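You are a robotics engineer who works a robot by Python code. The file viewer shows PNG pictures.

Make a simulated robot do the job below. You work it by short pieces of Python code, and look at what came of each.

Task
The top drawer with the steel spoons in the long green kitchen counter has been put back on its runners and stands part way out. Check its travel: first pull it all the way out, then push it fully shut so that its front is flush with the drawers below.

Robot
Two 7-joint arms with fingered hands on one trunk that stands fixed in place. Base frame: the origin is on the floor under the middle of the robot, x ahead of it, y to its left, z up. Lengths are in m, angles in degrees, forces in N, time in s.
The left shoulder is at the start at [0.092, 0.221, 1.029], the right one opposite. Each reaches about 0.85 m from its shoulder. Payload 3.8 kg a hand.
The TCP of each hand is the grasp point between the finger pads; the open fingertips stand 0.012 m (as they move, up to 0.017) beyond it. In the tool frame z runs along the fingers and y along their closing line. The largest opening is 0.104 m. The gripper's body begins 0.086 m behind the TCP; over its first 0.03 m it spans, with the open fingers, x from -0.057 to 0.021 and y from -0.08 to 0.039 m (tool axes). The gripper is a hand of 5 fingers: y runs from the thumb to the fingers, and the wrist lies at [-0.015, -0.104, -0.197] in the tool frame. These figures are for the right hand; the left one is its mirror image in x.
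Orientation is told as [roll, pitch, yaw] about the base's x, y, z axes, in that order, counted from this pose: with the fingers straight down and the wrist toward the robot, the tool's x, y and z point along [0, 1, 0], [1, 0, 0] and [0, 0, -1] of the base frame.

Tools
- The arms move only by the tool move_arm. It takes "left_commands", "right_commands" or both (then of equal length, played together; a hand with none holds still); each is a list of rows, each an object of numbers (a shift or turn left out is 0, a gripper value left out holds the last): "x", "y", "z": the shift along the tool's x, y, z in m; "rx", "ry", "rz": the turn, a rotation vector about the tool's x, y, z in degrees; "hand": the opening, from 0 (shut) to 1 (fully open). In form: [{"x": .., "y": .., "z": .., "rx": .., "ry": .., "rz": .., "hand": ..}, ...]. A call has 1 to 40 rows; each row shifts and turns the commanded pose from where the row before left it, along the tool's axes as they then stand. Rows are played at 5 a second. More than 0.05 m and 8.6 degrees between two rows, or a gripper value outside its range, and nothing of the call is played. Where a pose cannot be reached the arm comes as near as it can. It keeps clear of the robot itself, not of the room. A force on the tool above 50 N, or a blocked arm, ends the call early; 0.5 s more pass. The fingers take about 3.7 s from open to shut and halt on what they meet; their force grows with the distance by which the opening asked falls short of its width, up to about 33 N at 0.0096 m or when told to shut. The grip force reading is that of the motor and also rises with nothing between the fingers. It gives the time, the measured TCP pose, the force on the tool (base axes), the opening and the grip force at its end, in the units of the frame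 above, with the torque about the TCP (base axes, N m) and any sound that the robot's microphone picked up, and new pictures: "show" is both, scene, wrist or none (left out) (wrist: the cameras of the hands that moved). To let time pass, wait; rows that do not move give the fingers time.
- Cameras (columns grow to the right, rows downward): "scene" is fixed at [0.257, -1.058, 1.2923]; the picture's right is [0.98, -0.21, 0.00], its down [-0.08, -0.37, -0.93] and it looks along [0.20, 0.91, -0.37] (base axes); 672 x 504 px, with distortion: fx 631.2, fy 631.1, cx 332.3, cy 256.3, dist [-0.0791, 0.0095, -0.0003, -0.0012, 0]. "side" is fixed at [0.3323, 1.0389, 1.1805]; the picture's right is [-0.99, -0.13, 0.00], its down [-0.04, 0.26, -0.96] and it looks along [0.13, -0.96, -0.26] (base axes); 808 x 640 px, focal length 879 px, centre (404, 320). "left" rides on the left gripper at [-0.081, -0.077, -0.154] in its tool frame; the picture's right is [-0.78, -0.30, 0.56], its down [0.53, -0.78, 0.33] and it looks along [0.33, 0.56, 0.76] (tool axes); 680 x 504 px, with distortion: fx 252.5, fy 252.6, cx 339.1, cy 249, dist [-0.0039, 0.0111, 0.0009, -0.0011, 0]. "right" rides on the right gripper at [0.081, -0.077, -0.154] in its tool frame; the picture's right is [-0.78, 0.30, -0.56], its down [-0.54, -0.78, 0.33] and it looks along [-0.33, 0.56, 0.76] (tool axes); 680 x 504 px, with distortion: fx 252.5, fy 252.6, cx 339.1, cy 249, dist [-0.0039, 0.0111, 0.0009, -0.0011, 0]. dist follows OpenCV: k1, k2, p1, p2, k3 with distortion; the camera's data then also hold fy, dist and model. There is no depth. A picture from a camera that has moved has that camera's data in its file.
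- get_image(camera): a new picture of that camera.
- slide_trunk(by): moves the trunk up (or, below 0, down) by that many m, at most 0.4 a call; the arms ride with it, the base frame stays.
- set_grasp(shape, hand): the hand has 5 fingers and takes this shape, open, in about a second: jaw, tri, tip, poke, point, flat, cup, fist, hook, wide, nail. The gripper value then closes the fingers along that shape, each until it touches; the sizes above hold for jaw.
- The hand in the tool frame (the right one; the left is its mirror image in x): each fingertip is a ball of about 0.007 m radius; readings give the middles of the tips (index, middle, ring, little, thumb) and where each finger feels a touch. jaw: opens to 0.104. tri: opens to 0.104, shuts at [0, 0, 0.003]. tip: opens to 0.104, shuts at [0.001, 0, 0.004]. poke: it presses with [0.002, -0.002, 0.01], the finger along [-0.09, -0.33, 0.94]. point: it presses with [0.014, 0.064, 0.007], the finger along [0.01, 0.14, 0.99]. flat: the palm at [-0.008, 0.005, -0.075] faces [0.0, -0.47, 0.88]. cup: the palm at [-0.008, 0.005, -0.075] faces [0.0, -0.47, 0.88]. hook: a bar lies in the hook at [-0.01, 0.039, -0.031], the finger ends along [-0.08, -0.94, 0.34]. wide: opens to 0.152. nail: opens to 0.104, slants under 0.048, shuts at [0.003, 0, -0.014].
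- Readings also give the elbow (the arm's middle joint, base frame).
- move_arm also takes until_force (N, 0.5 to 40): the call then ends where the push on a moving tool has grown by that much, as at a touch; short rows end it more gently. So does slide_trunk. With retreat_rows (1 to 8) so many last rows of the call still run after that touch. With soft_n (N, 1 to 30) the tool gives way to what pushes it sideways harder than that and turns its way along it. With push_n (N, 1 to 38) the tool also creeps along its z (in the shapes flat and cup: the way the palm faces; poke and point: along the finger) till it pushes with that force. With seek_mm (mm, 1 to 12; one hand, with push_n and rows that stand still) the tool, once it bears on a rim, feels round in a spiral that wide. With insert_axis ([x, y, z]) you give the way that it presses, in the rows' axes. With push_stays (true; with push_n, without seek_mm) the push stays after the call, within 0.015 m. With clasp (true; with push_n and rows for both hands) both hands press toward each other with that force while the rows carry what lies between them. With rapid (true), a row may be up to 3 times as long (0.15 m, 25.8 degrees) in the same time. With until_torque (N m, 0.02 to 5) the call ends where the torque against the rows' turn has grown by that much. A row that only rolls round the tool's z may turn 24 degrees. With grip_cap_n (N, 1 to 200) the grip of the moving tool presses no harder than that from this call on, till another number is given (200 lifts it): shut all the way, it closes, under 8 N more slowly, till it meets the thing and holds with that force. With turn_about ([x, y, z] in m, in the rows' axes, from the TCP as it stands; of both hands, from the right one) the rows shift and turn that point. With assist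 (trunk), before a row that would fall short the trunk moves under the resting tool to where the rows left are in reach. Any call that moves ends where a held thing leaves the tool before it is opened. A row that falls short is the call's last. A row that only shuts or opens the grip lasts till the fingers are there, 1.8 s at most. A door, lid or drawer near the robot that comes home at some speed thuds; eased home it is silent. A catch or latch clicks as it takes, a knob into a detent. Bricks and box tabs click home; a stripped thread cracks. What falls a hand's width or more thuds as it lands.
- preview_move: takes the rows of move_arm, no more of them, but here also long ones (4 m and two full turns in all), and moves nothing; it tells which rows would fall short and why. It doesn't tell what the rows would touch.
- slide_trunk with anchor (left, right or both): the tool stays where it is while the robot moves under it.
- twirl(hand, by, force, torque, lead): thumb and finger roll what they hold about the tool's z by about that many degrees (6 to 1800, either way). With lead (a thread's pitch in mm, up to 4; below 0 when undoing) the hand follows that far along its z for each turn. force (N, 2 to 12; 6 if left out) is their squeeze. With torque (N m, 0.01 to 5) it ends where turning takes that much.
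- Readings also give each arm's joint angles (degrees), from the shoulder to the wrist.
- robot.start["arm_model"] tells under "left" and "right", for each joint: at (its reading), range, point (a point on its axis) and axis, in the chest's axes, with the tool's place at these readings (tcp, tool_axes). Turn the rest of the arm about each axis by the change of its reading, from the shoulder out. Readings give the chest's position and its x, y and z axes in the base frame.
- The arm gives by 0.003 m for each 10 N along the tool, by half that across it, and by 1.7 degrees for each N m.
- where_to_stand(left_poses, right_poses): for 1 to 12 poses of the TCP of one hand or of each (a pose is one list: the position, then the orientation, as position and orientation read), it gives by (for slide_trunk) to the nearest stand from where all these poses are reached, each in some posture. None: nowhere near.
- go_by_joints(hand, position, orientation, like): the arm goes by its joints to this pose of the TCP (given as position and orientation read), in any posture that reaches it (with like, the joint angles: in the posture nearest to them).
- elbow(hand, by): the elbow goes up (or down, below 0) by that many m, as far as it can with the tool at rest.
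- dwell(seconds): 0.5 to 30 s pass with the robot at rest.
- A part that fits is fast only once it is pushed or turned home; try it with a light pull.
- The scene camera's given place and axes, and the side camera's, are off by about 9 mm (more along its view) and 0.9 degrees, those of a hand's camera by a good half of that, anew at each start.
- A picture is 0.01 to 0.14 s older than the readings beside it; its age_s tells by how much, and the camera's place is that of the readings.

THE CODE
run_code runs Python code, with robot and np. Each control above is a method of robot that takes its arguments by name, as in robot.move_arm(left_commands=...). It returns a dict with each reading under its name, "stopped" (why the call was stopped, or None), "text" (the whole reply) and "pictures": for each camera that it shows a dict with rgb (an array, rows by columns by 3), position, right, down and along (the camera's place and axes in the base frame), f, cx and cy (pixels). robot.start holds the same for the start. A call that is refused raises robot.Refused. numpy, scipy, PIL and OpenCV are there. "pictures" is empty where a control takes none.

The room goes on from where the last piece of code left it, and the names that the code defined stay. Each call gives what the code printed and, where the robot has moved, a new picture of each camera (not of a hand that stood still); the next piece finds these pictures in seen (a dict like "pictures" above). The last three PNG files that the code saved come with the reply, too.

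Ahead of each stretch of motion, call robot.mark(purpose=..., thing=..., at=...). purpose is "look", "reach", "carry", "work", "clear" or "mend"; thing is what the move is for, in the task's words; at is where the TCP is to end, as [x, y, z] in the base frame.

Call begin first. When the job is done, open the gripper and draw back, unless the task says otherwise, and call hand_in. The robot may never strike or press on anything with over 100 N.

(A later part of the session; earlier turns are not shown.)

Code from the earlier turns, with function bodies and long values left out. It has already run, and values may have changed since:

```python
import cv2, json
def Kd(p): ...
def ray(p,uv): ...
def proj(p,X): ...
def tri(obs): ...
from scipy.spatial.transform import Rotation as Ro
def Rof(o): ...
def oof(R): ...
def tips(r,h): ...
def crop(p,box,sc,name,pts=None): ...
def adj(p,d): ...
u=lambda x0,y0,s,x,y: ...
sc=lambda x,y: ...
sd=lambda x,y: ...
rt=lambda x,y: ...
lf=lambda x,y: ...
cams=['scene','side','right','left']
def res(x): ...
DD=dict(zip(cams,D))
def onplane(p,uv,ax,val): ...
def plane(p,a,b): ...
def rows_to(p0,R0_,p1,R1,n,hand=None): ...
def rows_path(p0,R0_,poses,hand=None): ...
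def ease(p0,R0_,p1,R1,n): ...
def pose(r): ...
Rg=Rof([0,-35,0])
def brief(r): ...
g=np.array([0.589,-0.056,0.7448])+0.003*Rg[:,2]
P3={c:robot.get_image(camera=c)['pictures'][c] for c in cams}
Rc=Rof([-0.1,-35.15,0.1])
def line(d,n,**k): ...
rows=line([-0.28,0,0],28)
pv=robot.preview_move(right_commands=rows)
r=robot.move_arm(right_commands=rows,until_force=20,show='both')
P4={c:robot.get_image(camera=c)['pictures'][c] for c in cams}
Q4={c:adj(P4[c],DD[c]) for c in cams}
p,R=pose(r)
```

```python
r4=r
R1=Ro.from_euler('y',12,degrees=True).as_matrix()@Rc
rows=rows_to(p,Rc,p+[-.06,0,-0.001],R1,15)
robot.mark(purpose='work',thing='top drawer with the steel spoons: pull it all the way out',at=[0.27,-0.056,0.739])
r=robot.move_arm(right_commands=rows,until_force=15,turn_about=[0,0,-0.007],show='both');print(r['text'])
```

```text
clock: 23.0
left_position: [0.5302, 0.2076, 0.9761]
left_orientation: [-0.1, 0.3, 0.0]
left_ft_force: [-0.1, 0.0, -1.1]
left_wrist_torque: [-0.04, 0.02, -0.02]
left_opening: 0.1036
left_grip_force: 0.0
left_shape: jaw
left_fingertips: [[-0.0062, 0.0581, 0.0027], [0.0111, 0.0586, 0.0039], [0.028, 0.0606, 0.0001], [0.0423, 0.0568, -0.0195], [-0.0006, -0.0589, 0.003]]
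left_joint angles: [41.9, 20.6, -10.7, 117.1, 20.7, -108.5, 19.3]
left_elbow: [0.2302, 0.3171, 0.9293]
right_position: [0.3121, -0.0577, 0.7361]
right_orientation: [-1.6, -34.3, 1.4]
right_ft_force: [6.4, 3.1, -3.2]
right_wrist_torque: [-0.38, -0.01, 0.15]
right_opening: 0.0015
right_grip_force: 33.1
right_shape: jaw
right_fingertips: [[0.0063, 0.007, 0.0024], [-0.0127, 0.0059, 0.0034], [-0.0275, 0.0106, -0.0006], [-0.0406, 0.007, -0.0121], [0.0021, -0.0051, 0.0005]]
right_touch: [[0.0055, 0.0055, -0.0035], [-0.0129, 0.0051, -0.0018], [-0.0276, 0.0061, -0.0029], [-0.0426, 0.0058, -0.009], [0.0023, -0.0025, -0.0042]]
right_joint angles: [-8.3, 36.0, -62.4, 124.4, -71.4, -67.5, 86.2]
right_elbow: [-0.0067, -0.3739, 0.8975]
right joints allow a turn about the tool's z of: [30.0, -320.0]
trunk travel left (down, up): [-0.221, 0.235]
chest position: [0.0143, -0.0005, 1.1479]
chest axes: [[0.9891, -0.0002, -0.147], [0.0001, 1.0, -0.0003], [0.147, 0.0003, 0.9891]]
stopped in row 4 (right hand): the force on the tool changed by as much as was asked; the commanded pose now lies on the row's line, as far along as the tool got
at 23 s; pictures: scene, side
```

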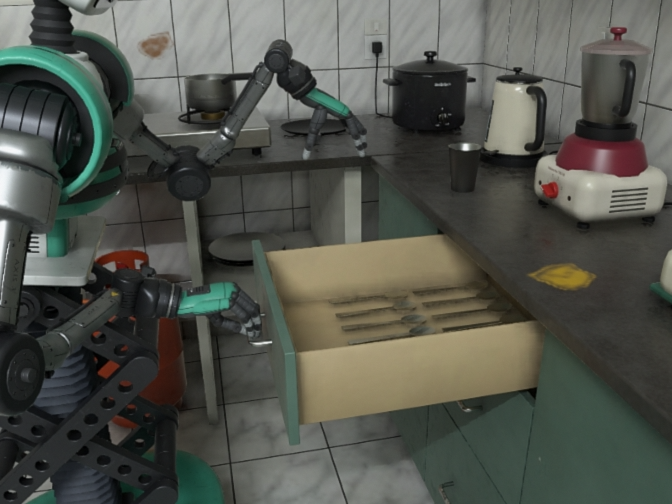

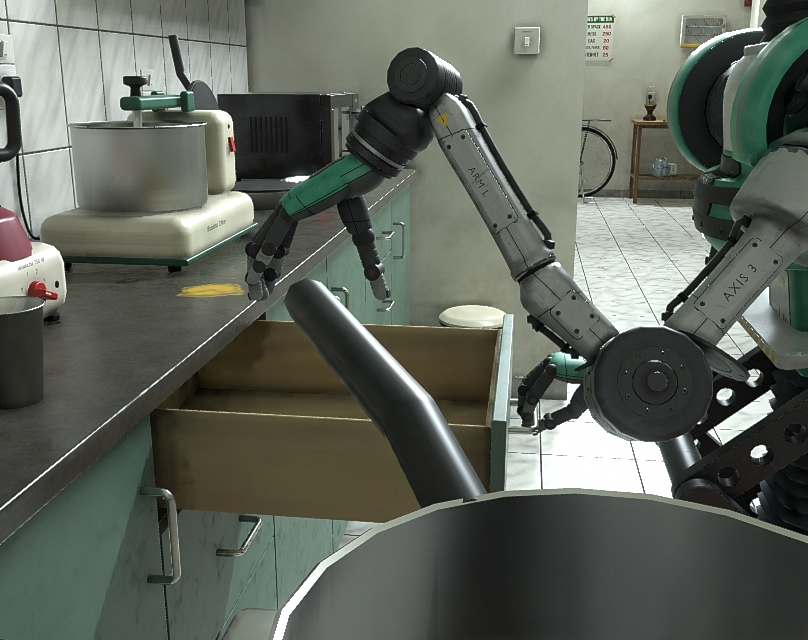

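```python
r5=r
P5={c:robot.get_image(camera=c)['pictures'][c] for c in cams}
def shift(a,b,box):
    f=lambda p:cv2.cvtColor(p['rgb'],cv2.COLOR_RGB2GRAY)[box[1]:box[3],box[0]:box[2]].astype(np.float32)
    W=np.eye(2,3,dtype=np.float32)
    return cv2.findTransformECC(f(a),f(b),W,cv2.MOTION_TRANSLATION)[1][:,2]
print('px shift',shift(P4['scene'],P5['scene'],(280,345,320,430)),shift(P4['side'],P5['side'],(480,330,510,480)))
Rc=Ro.from_euler('y',0.6,degrees=True).as_matrix()@Rof([-0.1,-35.15,0.1])
print(robot.preview_move(right_commands=line([0.41,0,0],14))['text'])
print(robot.preview_move(right_commands=[{'x':0}])['text']); print(tips(r,'right').round(4))
crop(P5['right'],(220,170,460,380),4,'b.png');crop(P5['side'],(480,340,610,450),8,'c.png')
```

```text
px shift [0.0115262  0.01529592] [-9.1439375e-05  6.2704277e-03]
every row is in reach
right fingertips at the last pose, as now bent (base frame): [[0.727, -0.049, 0.738], [0.726, -0.067, 0.737], [0.728, -0.083, 0.742], [0.719, -0.096, 0.751], [0.716, -0.053, 0.733]]
every row is in reach
right fingertips at the last pose, as now bent (base frame): [[0.317, -0.05, 0.741], [0.316, -0.068, 0.74], [0.318, -0.084, 0.745], [0.309, -0.097, 0.754], [0.306, -0.054, 0.736]]
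[[ 0.3192 -0.0513  0.7379]
 [ 0.319  -0.0703  0.7369]
 [ 0.3208 -0.085   0.7432]
 [ 0.3114 -0.098   0.751 ]
 [ 0.3082 -0.0557  0.7328]]
at 23 s; pictures: scene, side, b.png, c.png
```

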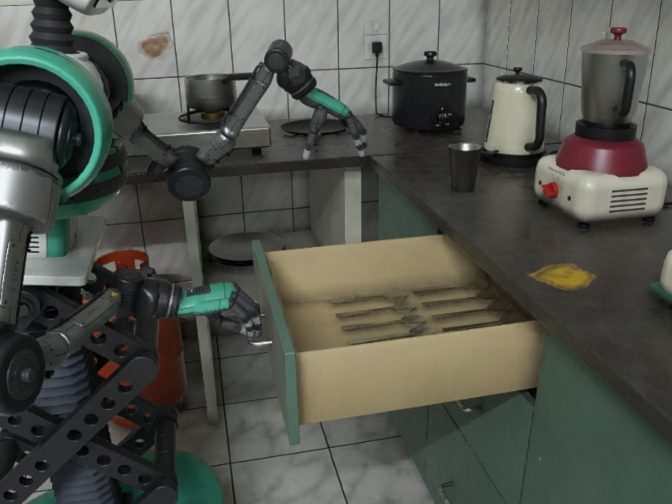

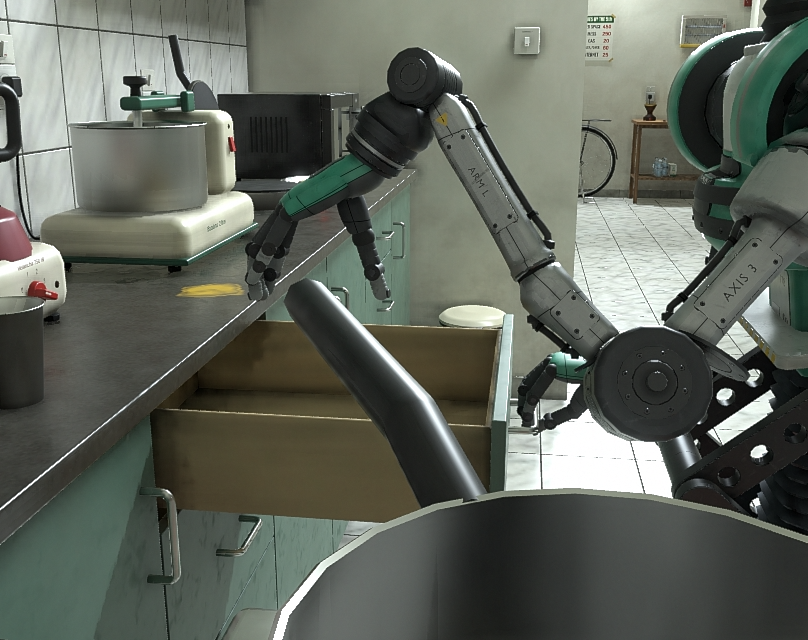

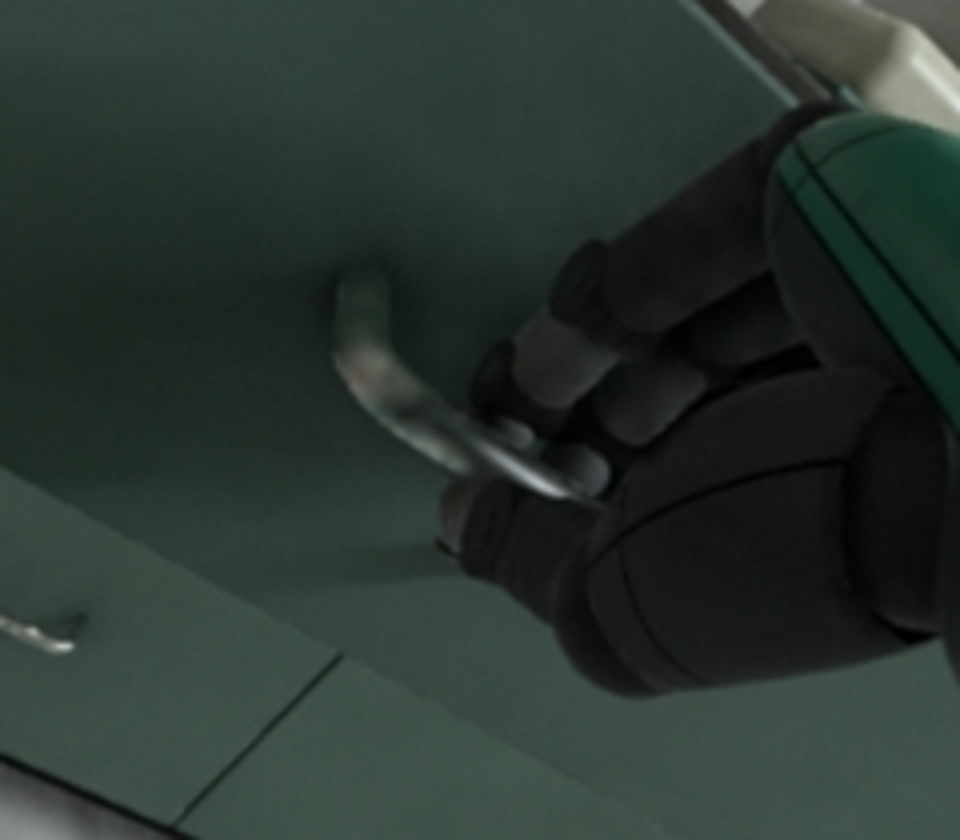

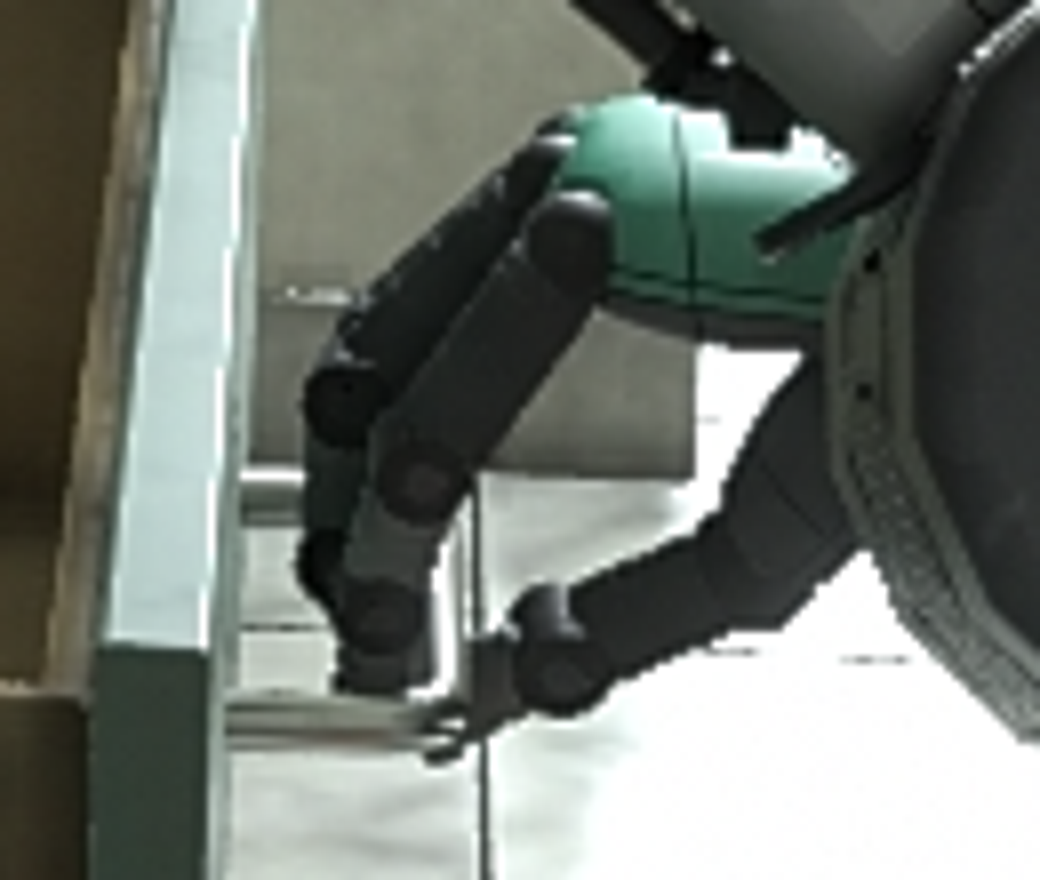

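```python
Rc=Ro.from_euler('y',1.05,degrees=True).as_matrix()@Rof([-0.1,-35.15,0.1])
robot.mark(purpose='work',thing='top drawer with the steel spoons: push it fully shut',at=[0.714,-0.055,0.738])
w=np.array([.15,.35,.6,.85]+[1]*11+[.85,.6,.4,.25]);w=w/w.sum()*0.29
rows=[line([d,0,0],1)[0] for d in w]
r=robot.move_arm(right_commands=rows);brief(r)
if not r['stopped'] and np.linalg.norm(r['right_ft_force'])<22:
    r=robot.move_arm(right_commands=line([0.095,0,0],19)+line([0.036,0,0],12),until_force=18,show='both');print(r['text'])
P6={c:robot.get_image(camera=c)['pictures'][c] for c in cams}
crop(P6['scene'],(400,220,580,450),4,'a.png');crop(P6['side'],(130,330,330,580),4,'b.png');crop(P6['left'],(340,60,680,320),3,'c.png')
```

```text
{'stopped': None, 'clock': 27.3, 'right_position': [0.6022, -0.0555, 0.736], 'right_orientation': [-1.6, -34.2, 1.4], 'right_ft_force': [-1.1, 0.0, -6.6], 'right_wrist_torque': [-0.33, -0.06, 0.14], 'right_opening': 0.0021, 'right_grip_force': 32.6, 'right_shape': 'jaw', 'right_fingertips': [[0.0043, 0.005, 0.0021], [-0.0109, 0.0046, 0.0032], [-0.0273, 0.0091, -0.0005], [-0.0405, 0.0077, -0.013], [0.0021, -0.0051, 0.0005]], 'right_touch': [[0.0038, 0.0056, -0.0042], [-0.0109, 0.004, -0.003], [-0.0267, 0.0048, -0.0037], [-0.0408, 0.0053, -0.0096], [0.0018, -0.0028, -0.0051]], 'right_joint angles': [27.4, 18.3, -49.0, 88.0, -40.0, -46.9, 73.6], 'right_elbow': [0.1651, -0.2909, 0.8803], "right joints allow a turn about the tool's z of": [70.0, -100.0], 'chest position': [0.0139, -0.0007, 1.1482]}
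clock: 33.9
left_position: [0.5306, 0.2084, 0.978]
left_orientation: [-0.1, 0.2, 0.0]
left_ft_force: [1.0, -0.5, 0.5]
left_wrist_torque: [-0.04, -0.01, 0.0]
left_opening: 0.1036
left_grip_force: 0.1
left_shape: jaw
left_fingertips: [[-0.0062, 0.0581, 0.0027], [0.0111, 0.0586, 0.0039], [0.028, 0.0606, 0.0001], [0.0423, 0.0568, -0.0195], [-0.0006, -0.0589, 0.003]]
left_joint angles: [41.9, 20.6, -10.7, 117.0, 20.7, -108.4, 19.3]
left_elbow: [0.2302, 0.3171, 0.9293]
right_position: [0.7182, -0.0512, 0.7315]
right_orientation: [-0.7, -34.6, 1.1]
right_ft_force: [-8.3, -1.3, -4.8]
right_wrist_torque: [0.01, -0.13, 0.08]
right_opening: 0.0009
right_grip_force: 33.5
right_shape: jaw
right_fingertips: [[0.0055, 0.0031, 0.0016], [-0.011, 0.0, 0.0008], [-0.027, 0.0028, -0.0019], [-0.0418, 0.0111, -0.0128], [-0.0017, -0.0031, 0.0001]]
right_touch: [-, -, [-0.0272, 0.0036, -0.0085], [-0.0418, 0.0054, -0.0127], [-0.0011, -0.0019, -0.0045]]
right_joint angles: [45.3, 5.2, -46.5, 53.1, -42.7, -31.5, 80.1]
right_elbow: [0.241, -0.2229, 0.9205]
right joints allow a turn about the tool's z of: [50.0, -90.0]
trunk travel left (down, up): [-0.222, 0.235]
chest position: [0.0135, -0.0007, 1.1495]
chest axes: [[0.9894, 0.0001, -0.1453], [0.0, 1.0, 0.0002], [0.1453, -0.0002, 0.9894]]
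heard: thud
stopped in row 30 (right hand): the force on the tool changed by as much as was asked; the commanded pose now lies on the row's line, as far along as the tool got
at 34 s; pictures: scene, right, side, a.png, b.png, c.png
```

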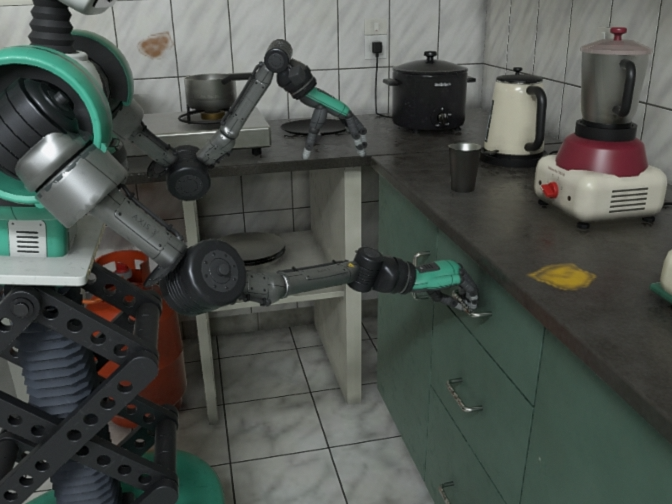

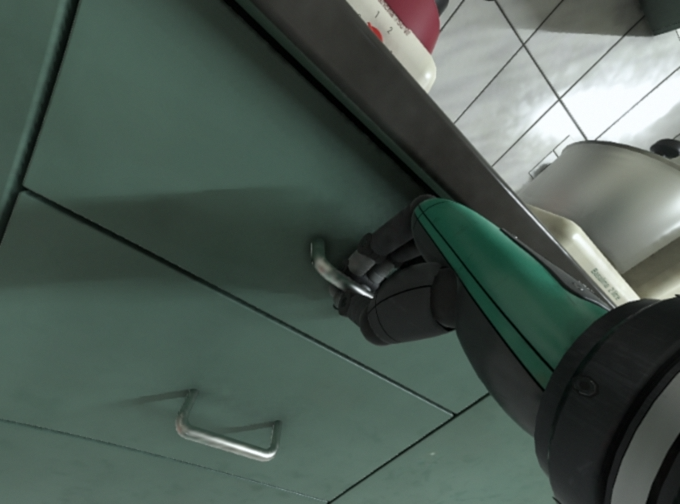

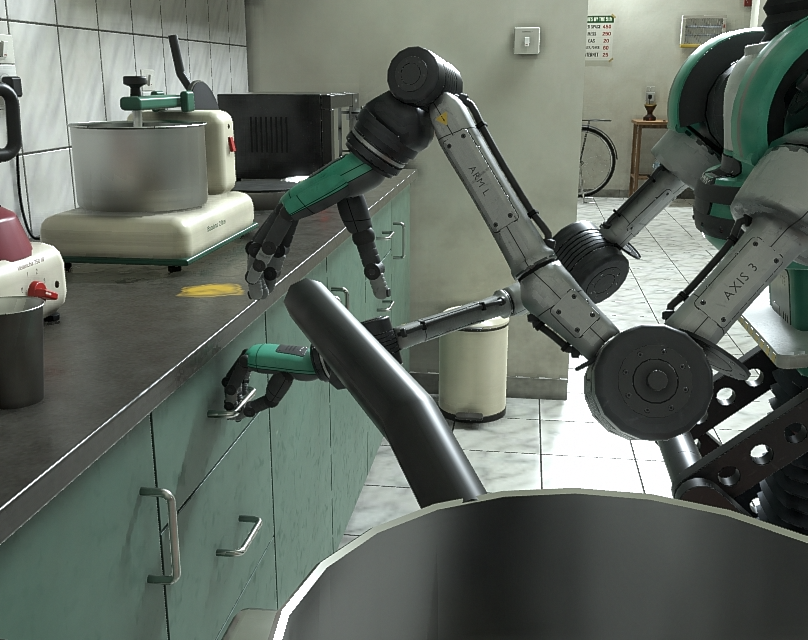

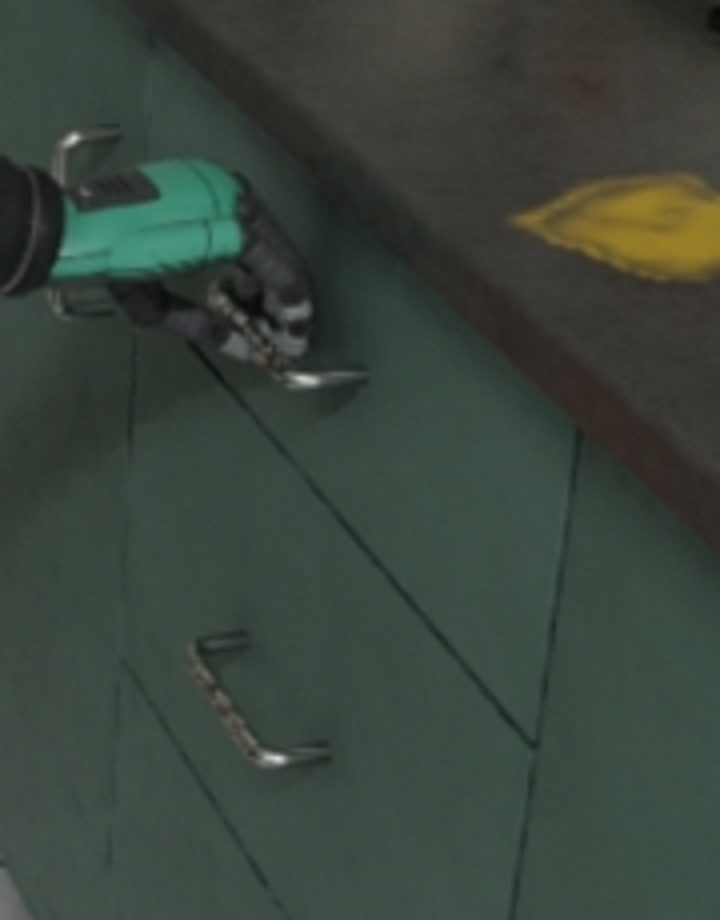

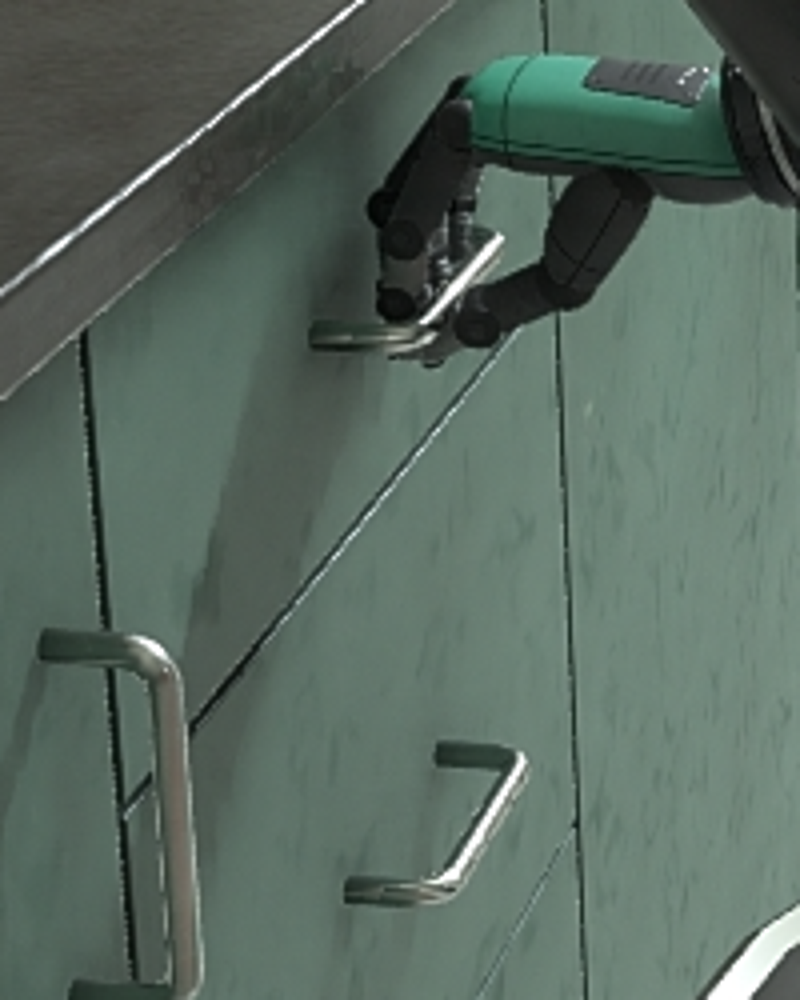

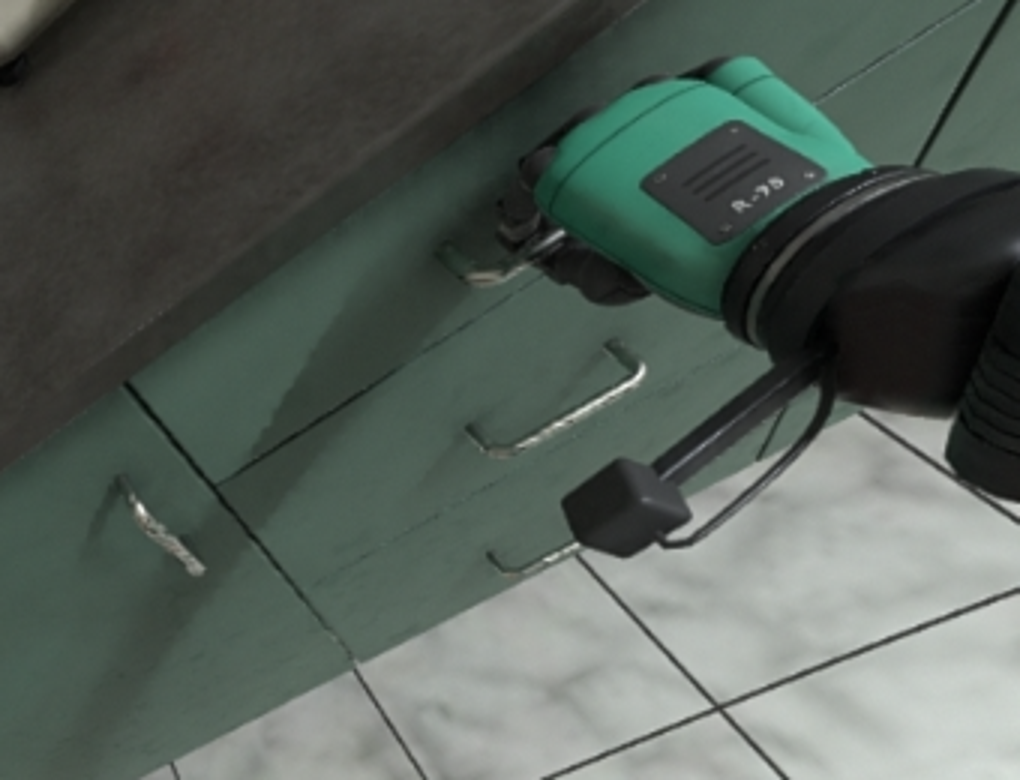

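```python
p,R=pose(r)
end=p-0.056*Rc[:,2]+np.array([-0.12,-0.03,0.06])
robot.mark(purpose='clear',thing='handle of the top drawer',at=[float(v) for v in end])
r=robot.move_arm(right_commands=[{'z':-z,'hand':0.23} for z in (0,0.001,0.0015,0.002,0.002)]);brief(r)
p,R=pose(r)
print('bar in tool',R.T@(np.array([0.711,p[1],0.7448])-p))
if not r['stopped'] and r['right_opening']>0.017:
    a=p-0.05*Rc[:,2];b_=a-0.03*Rc[:,2]
    ps=[]
    for i in range(1,13):
        t=i/12;t=t*t*(3-2*t)
        ps.append(((1-t)**3*p+3*(1-t)**2*t*a+3*(1-t)*t*t*b_+t**3*end,Rc))
    rows=rows_path(p,Rc,ps)
    for k in rows[3:]: k['hand']=0.7
    r=robot.move_arm(right_commands=rows,show='both');print(r['text'])
P7={c:robot.get_image(camera=c)['pictures'][c] for c in cams}
crop(P7['scene'],(400,220,580,450),4,'a.png');crop(P7['side'],(130,330,330,580),4,'b.png');crop(P7['left'],(340,60,680,320),3,'c.png')
```

```text
{'stopped': None, 'clock': 36.6, 'right_position': [0.714, -0.0519, 0.7364], 'right_orientation': [-0.4, -34.4, 0.7], 'right_ft_force': [-7.0, 1.1, -2.6], 'right_wrist_torque': [0.02, -0.04, -0.09], 'right_opening': 0.0228, 'right_grip_force': 0.1, 'right_shape': 'jaw', 'right_fingertips': [[0.0046, 0.0191, 0.0036], [-0.0111, 0.0174, 0.004], [-0.0275, 0.0204, -0.0001], [-0.0419, 0.0221, -0.013], [0.0, -0.0185, 0.0026]], 'right_touch': [None, [-0.0111, 0.0394, -0.0018], None, None, None], 'right_joint angles': [44.5, 6.0, -46.4, 56.0, -40.8, -32.9, 78.0], 'right_elbow': [0.2402, -0.2317, 0.9178], "right joints allow a turn about the tool's z of": [60.0, -90.0], 'chest position': [0.0127, 0.0006, 1.149]}
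bar in tool [-2.35683424e-05  2.27056707e-03 -8.62577357e-03]
clock: 39.4
left_position: [0.5305, 0.208, 0.9768]
left_orientation: [-0.1, 0.2, 0.0]
left_ft_force: [0.0, -0.5, -0.3]
left_wrist_torque: [-0.01, 0.01, -0.01]
left_opening: 0.1036
left_grip_force: 0.2
left_shape: jaw
left_fingertips: [[-0.0062, 0.0581, 0.0027], [0.0111, 0.0586, 0.0039], [0.028, 0.0606, 0.0001], [0.0423, 0.0568, -0.0195], [-0.0006, -0.0589, 0.003]]
left_joint angles: [42.0, 20.6, -10.6, 117.0, 20.7, -108.5, 19.3]
left_elbow: [0.2302, 0.3171, 0.9293]
right_position: [0.5673, -0.0821, 0.8402]
right_orientation: [-0.5, -34.7, 1.0]
right_ft_force: [-0.2, 0.3, 0.0]
right_wrist_torque: [-0.01, -0.01, -0.03]
right_opening: 0.0736
right_grip_force: 0.0
right_shape: jaw
right_fingertips: [[0.006, 0.0427, 0.0044], [-0.0109, 0.0435, 0.0034], [-0.0274, 0.0445, 0.0005], [-0.0417, 0.0439, -0.0132], [-0.0006, -0.045, 0.0029]]
right_joint angles: [25.9, 28.5, -45.1, 112.6, -25.6, -58.6, 61.2]
right_elbow: [0.153, -0.3411, 0.8944]
right joints allow a turn about the tool's z of: [80.0, -280.0]
trunk travel left (down, up): [-0.222, 0.234]
chest position: [0.0114, -0.0011, 1.149]
chest axes: [[0.9894, 0.0, -0.1451], [0.0, 1.0, 0.0], [0.1451, 0.0, 0.9894]]
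at 39 s; pictures: scene, right, side, a.png, b.png, c.png
```

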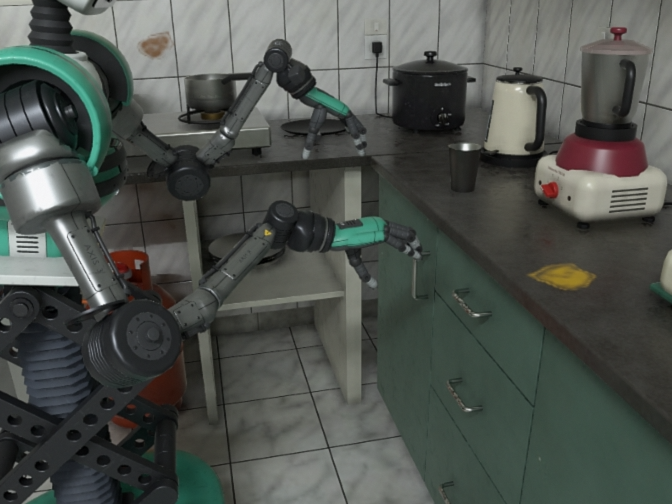

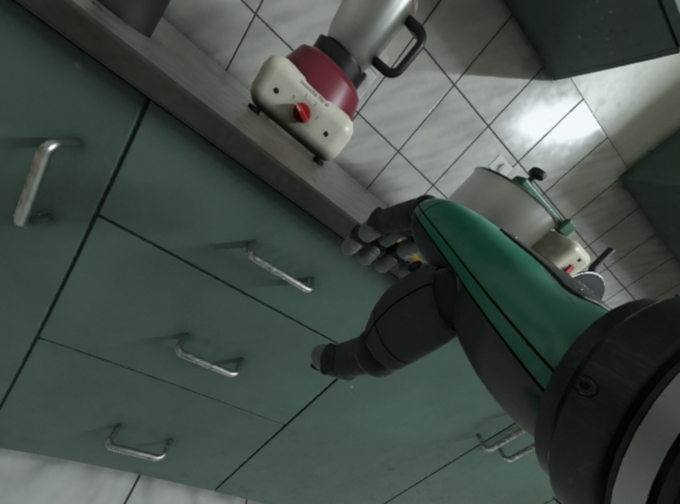

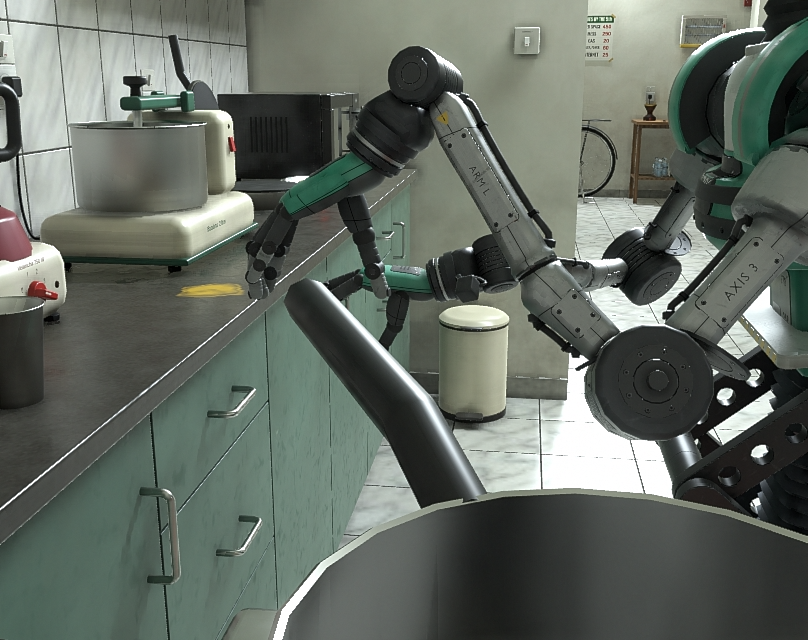

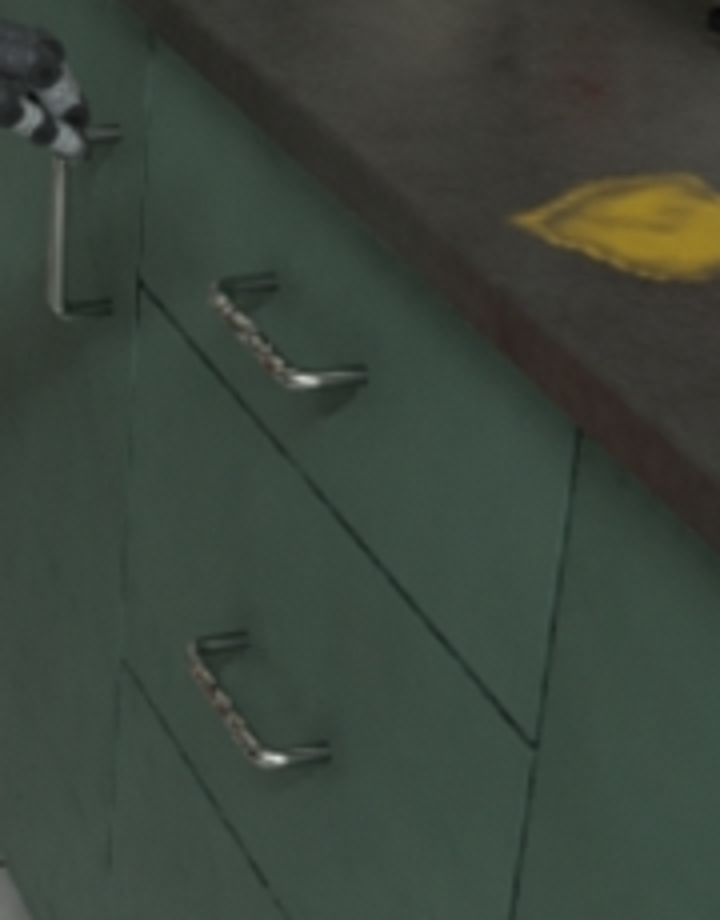

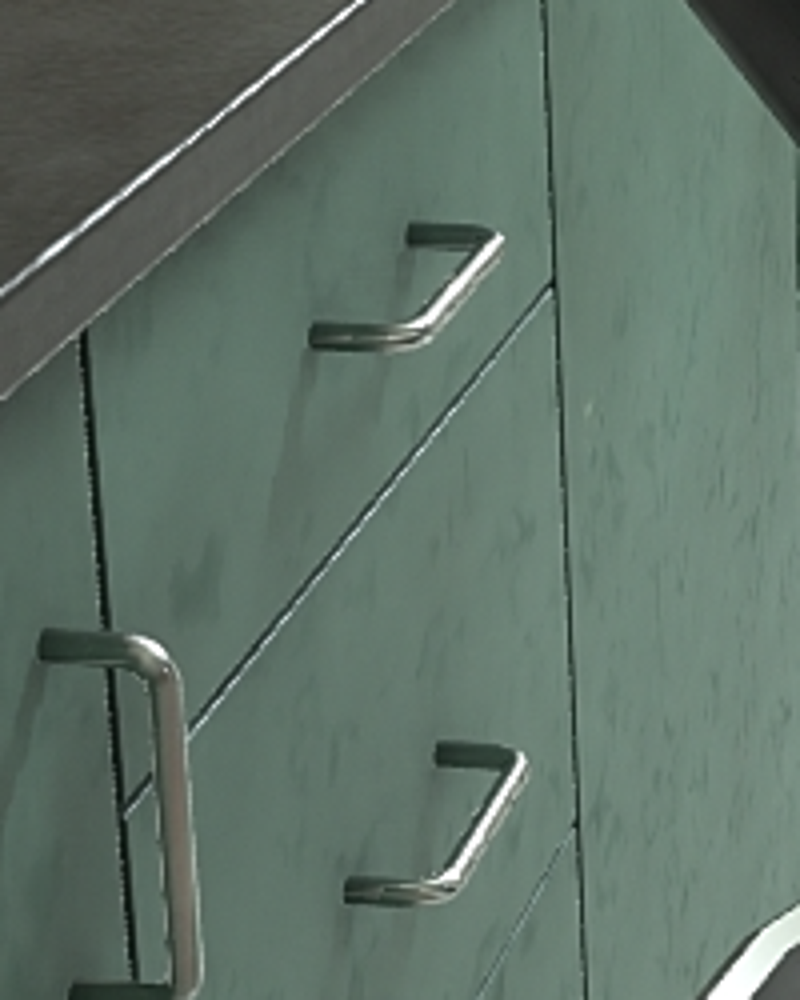

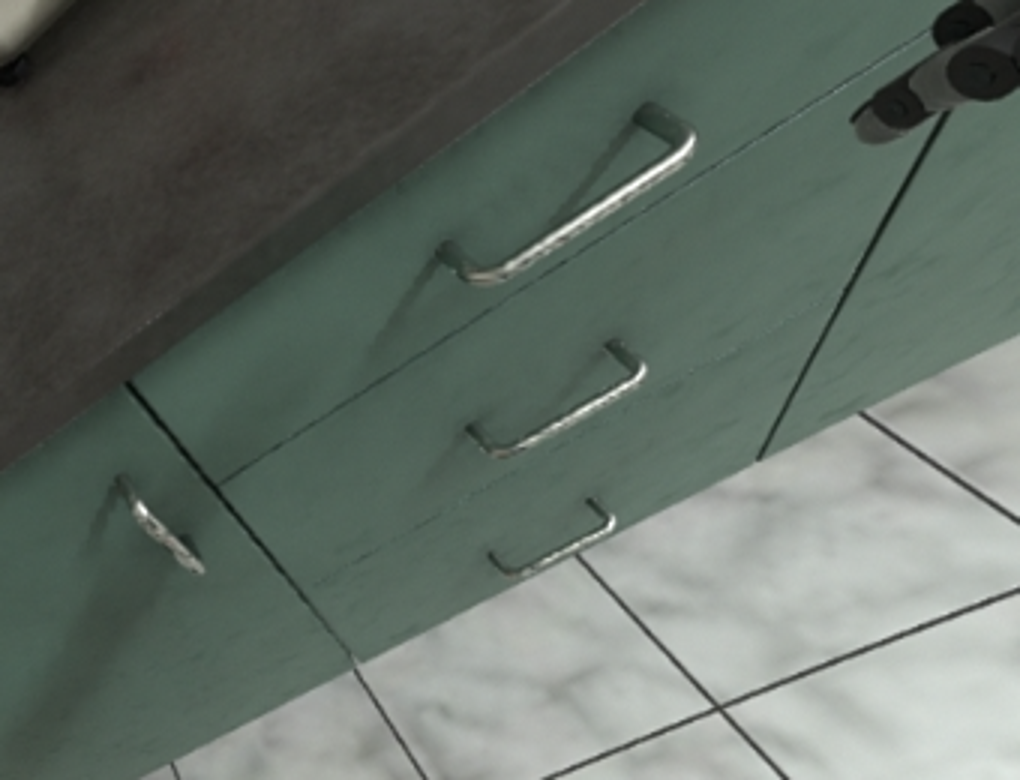

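```python
Qs=adj(P7['side'],DD['side'])
for n,uv,y in (('top L',(311,336),-0.019),('2nd L',(346,890),-0.019),('top R',(408,235),-0.119),('2nd R',(437,754),-0.119)):
    print(n,onplane(Qs,u(130,330,4,*uv),1,y).round(4))
```

```text
top L [ 0.7458 -0.019   0.7427]
2nd L [ 0.7459 -0.019   0.5347]
top R [ 0.7456 -0.119   0.7427]
2nd R [ 0.7455 -0.119   0.5345]
at 39 s; pictures: none, as the robot has not moved
```

Request:
hand_in()

```text
Handed in.
```

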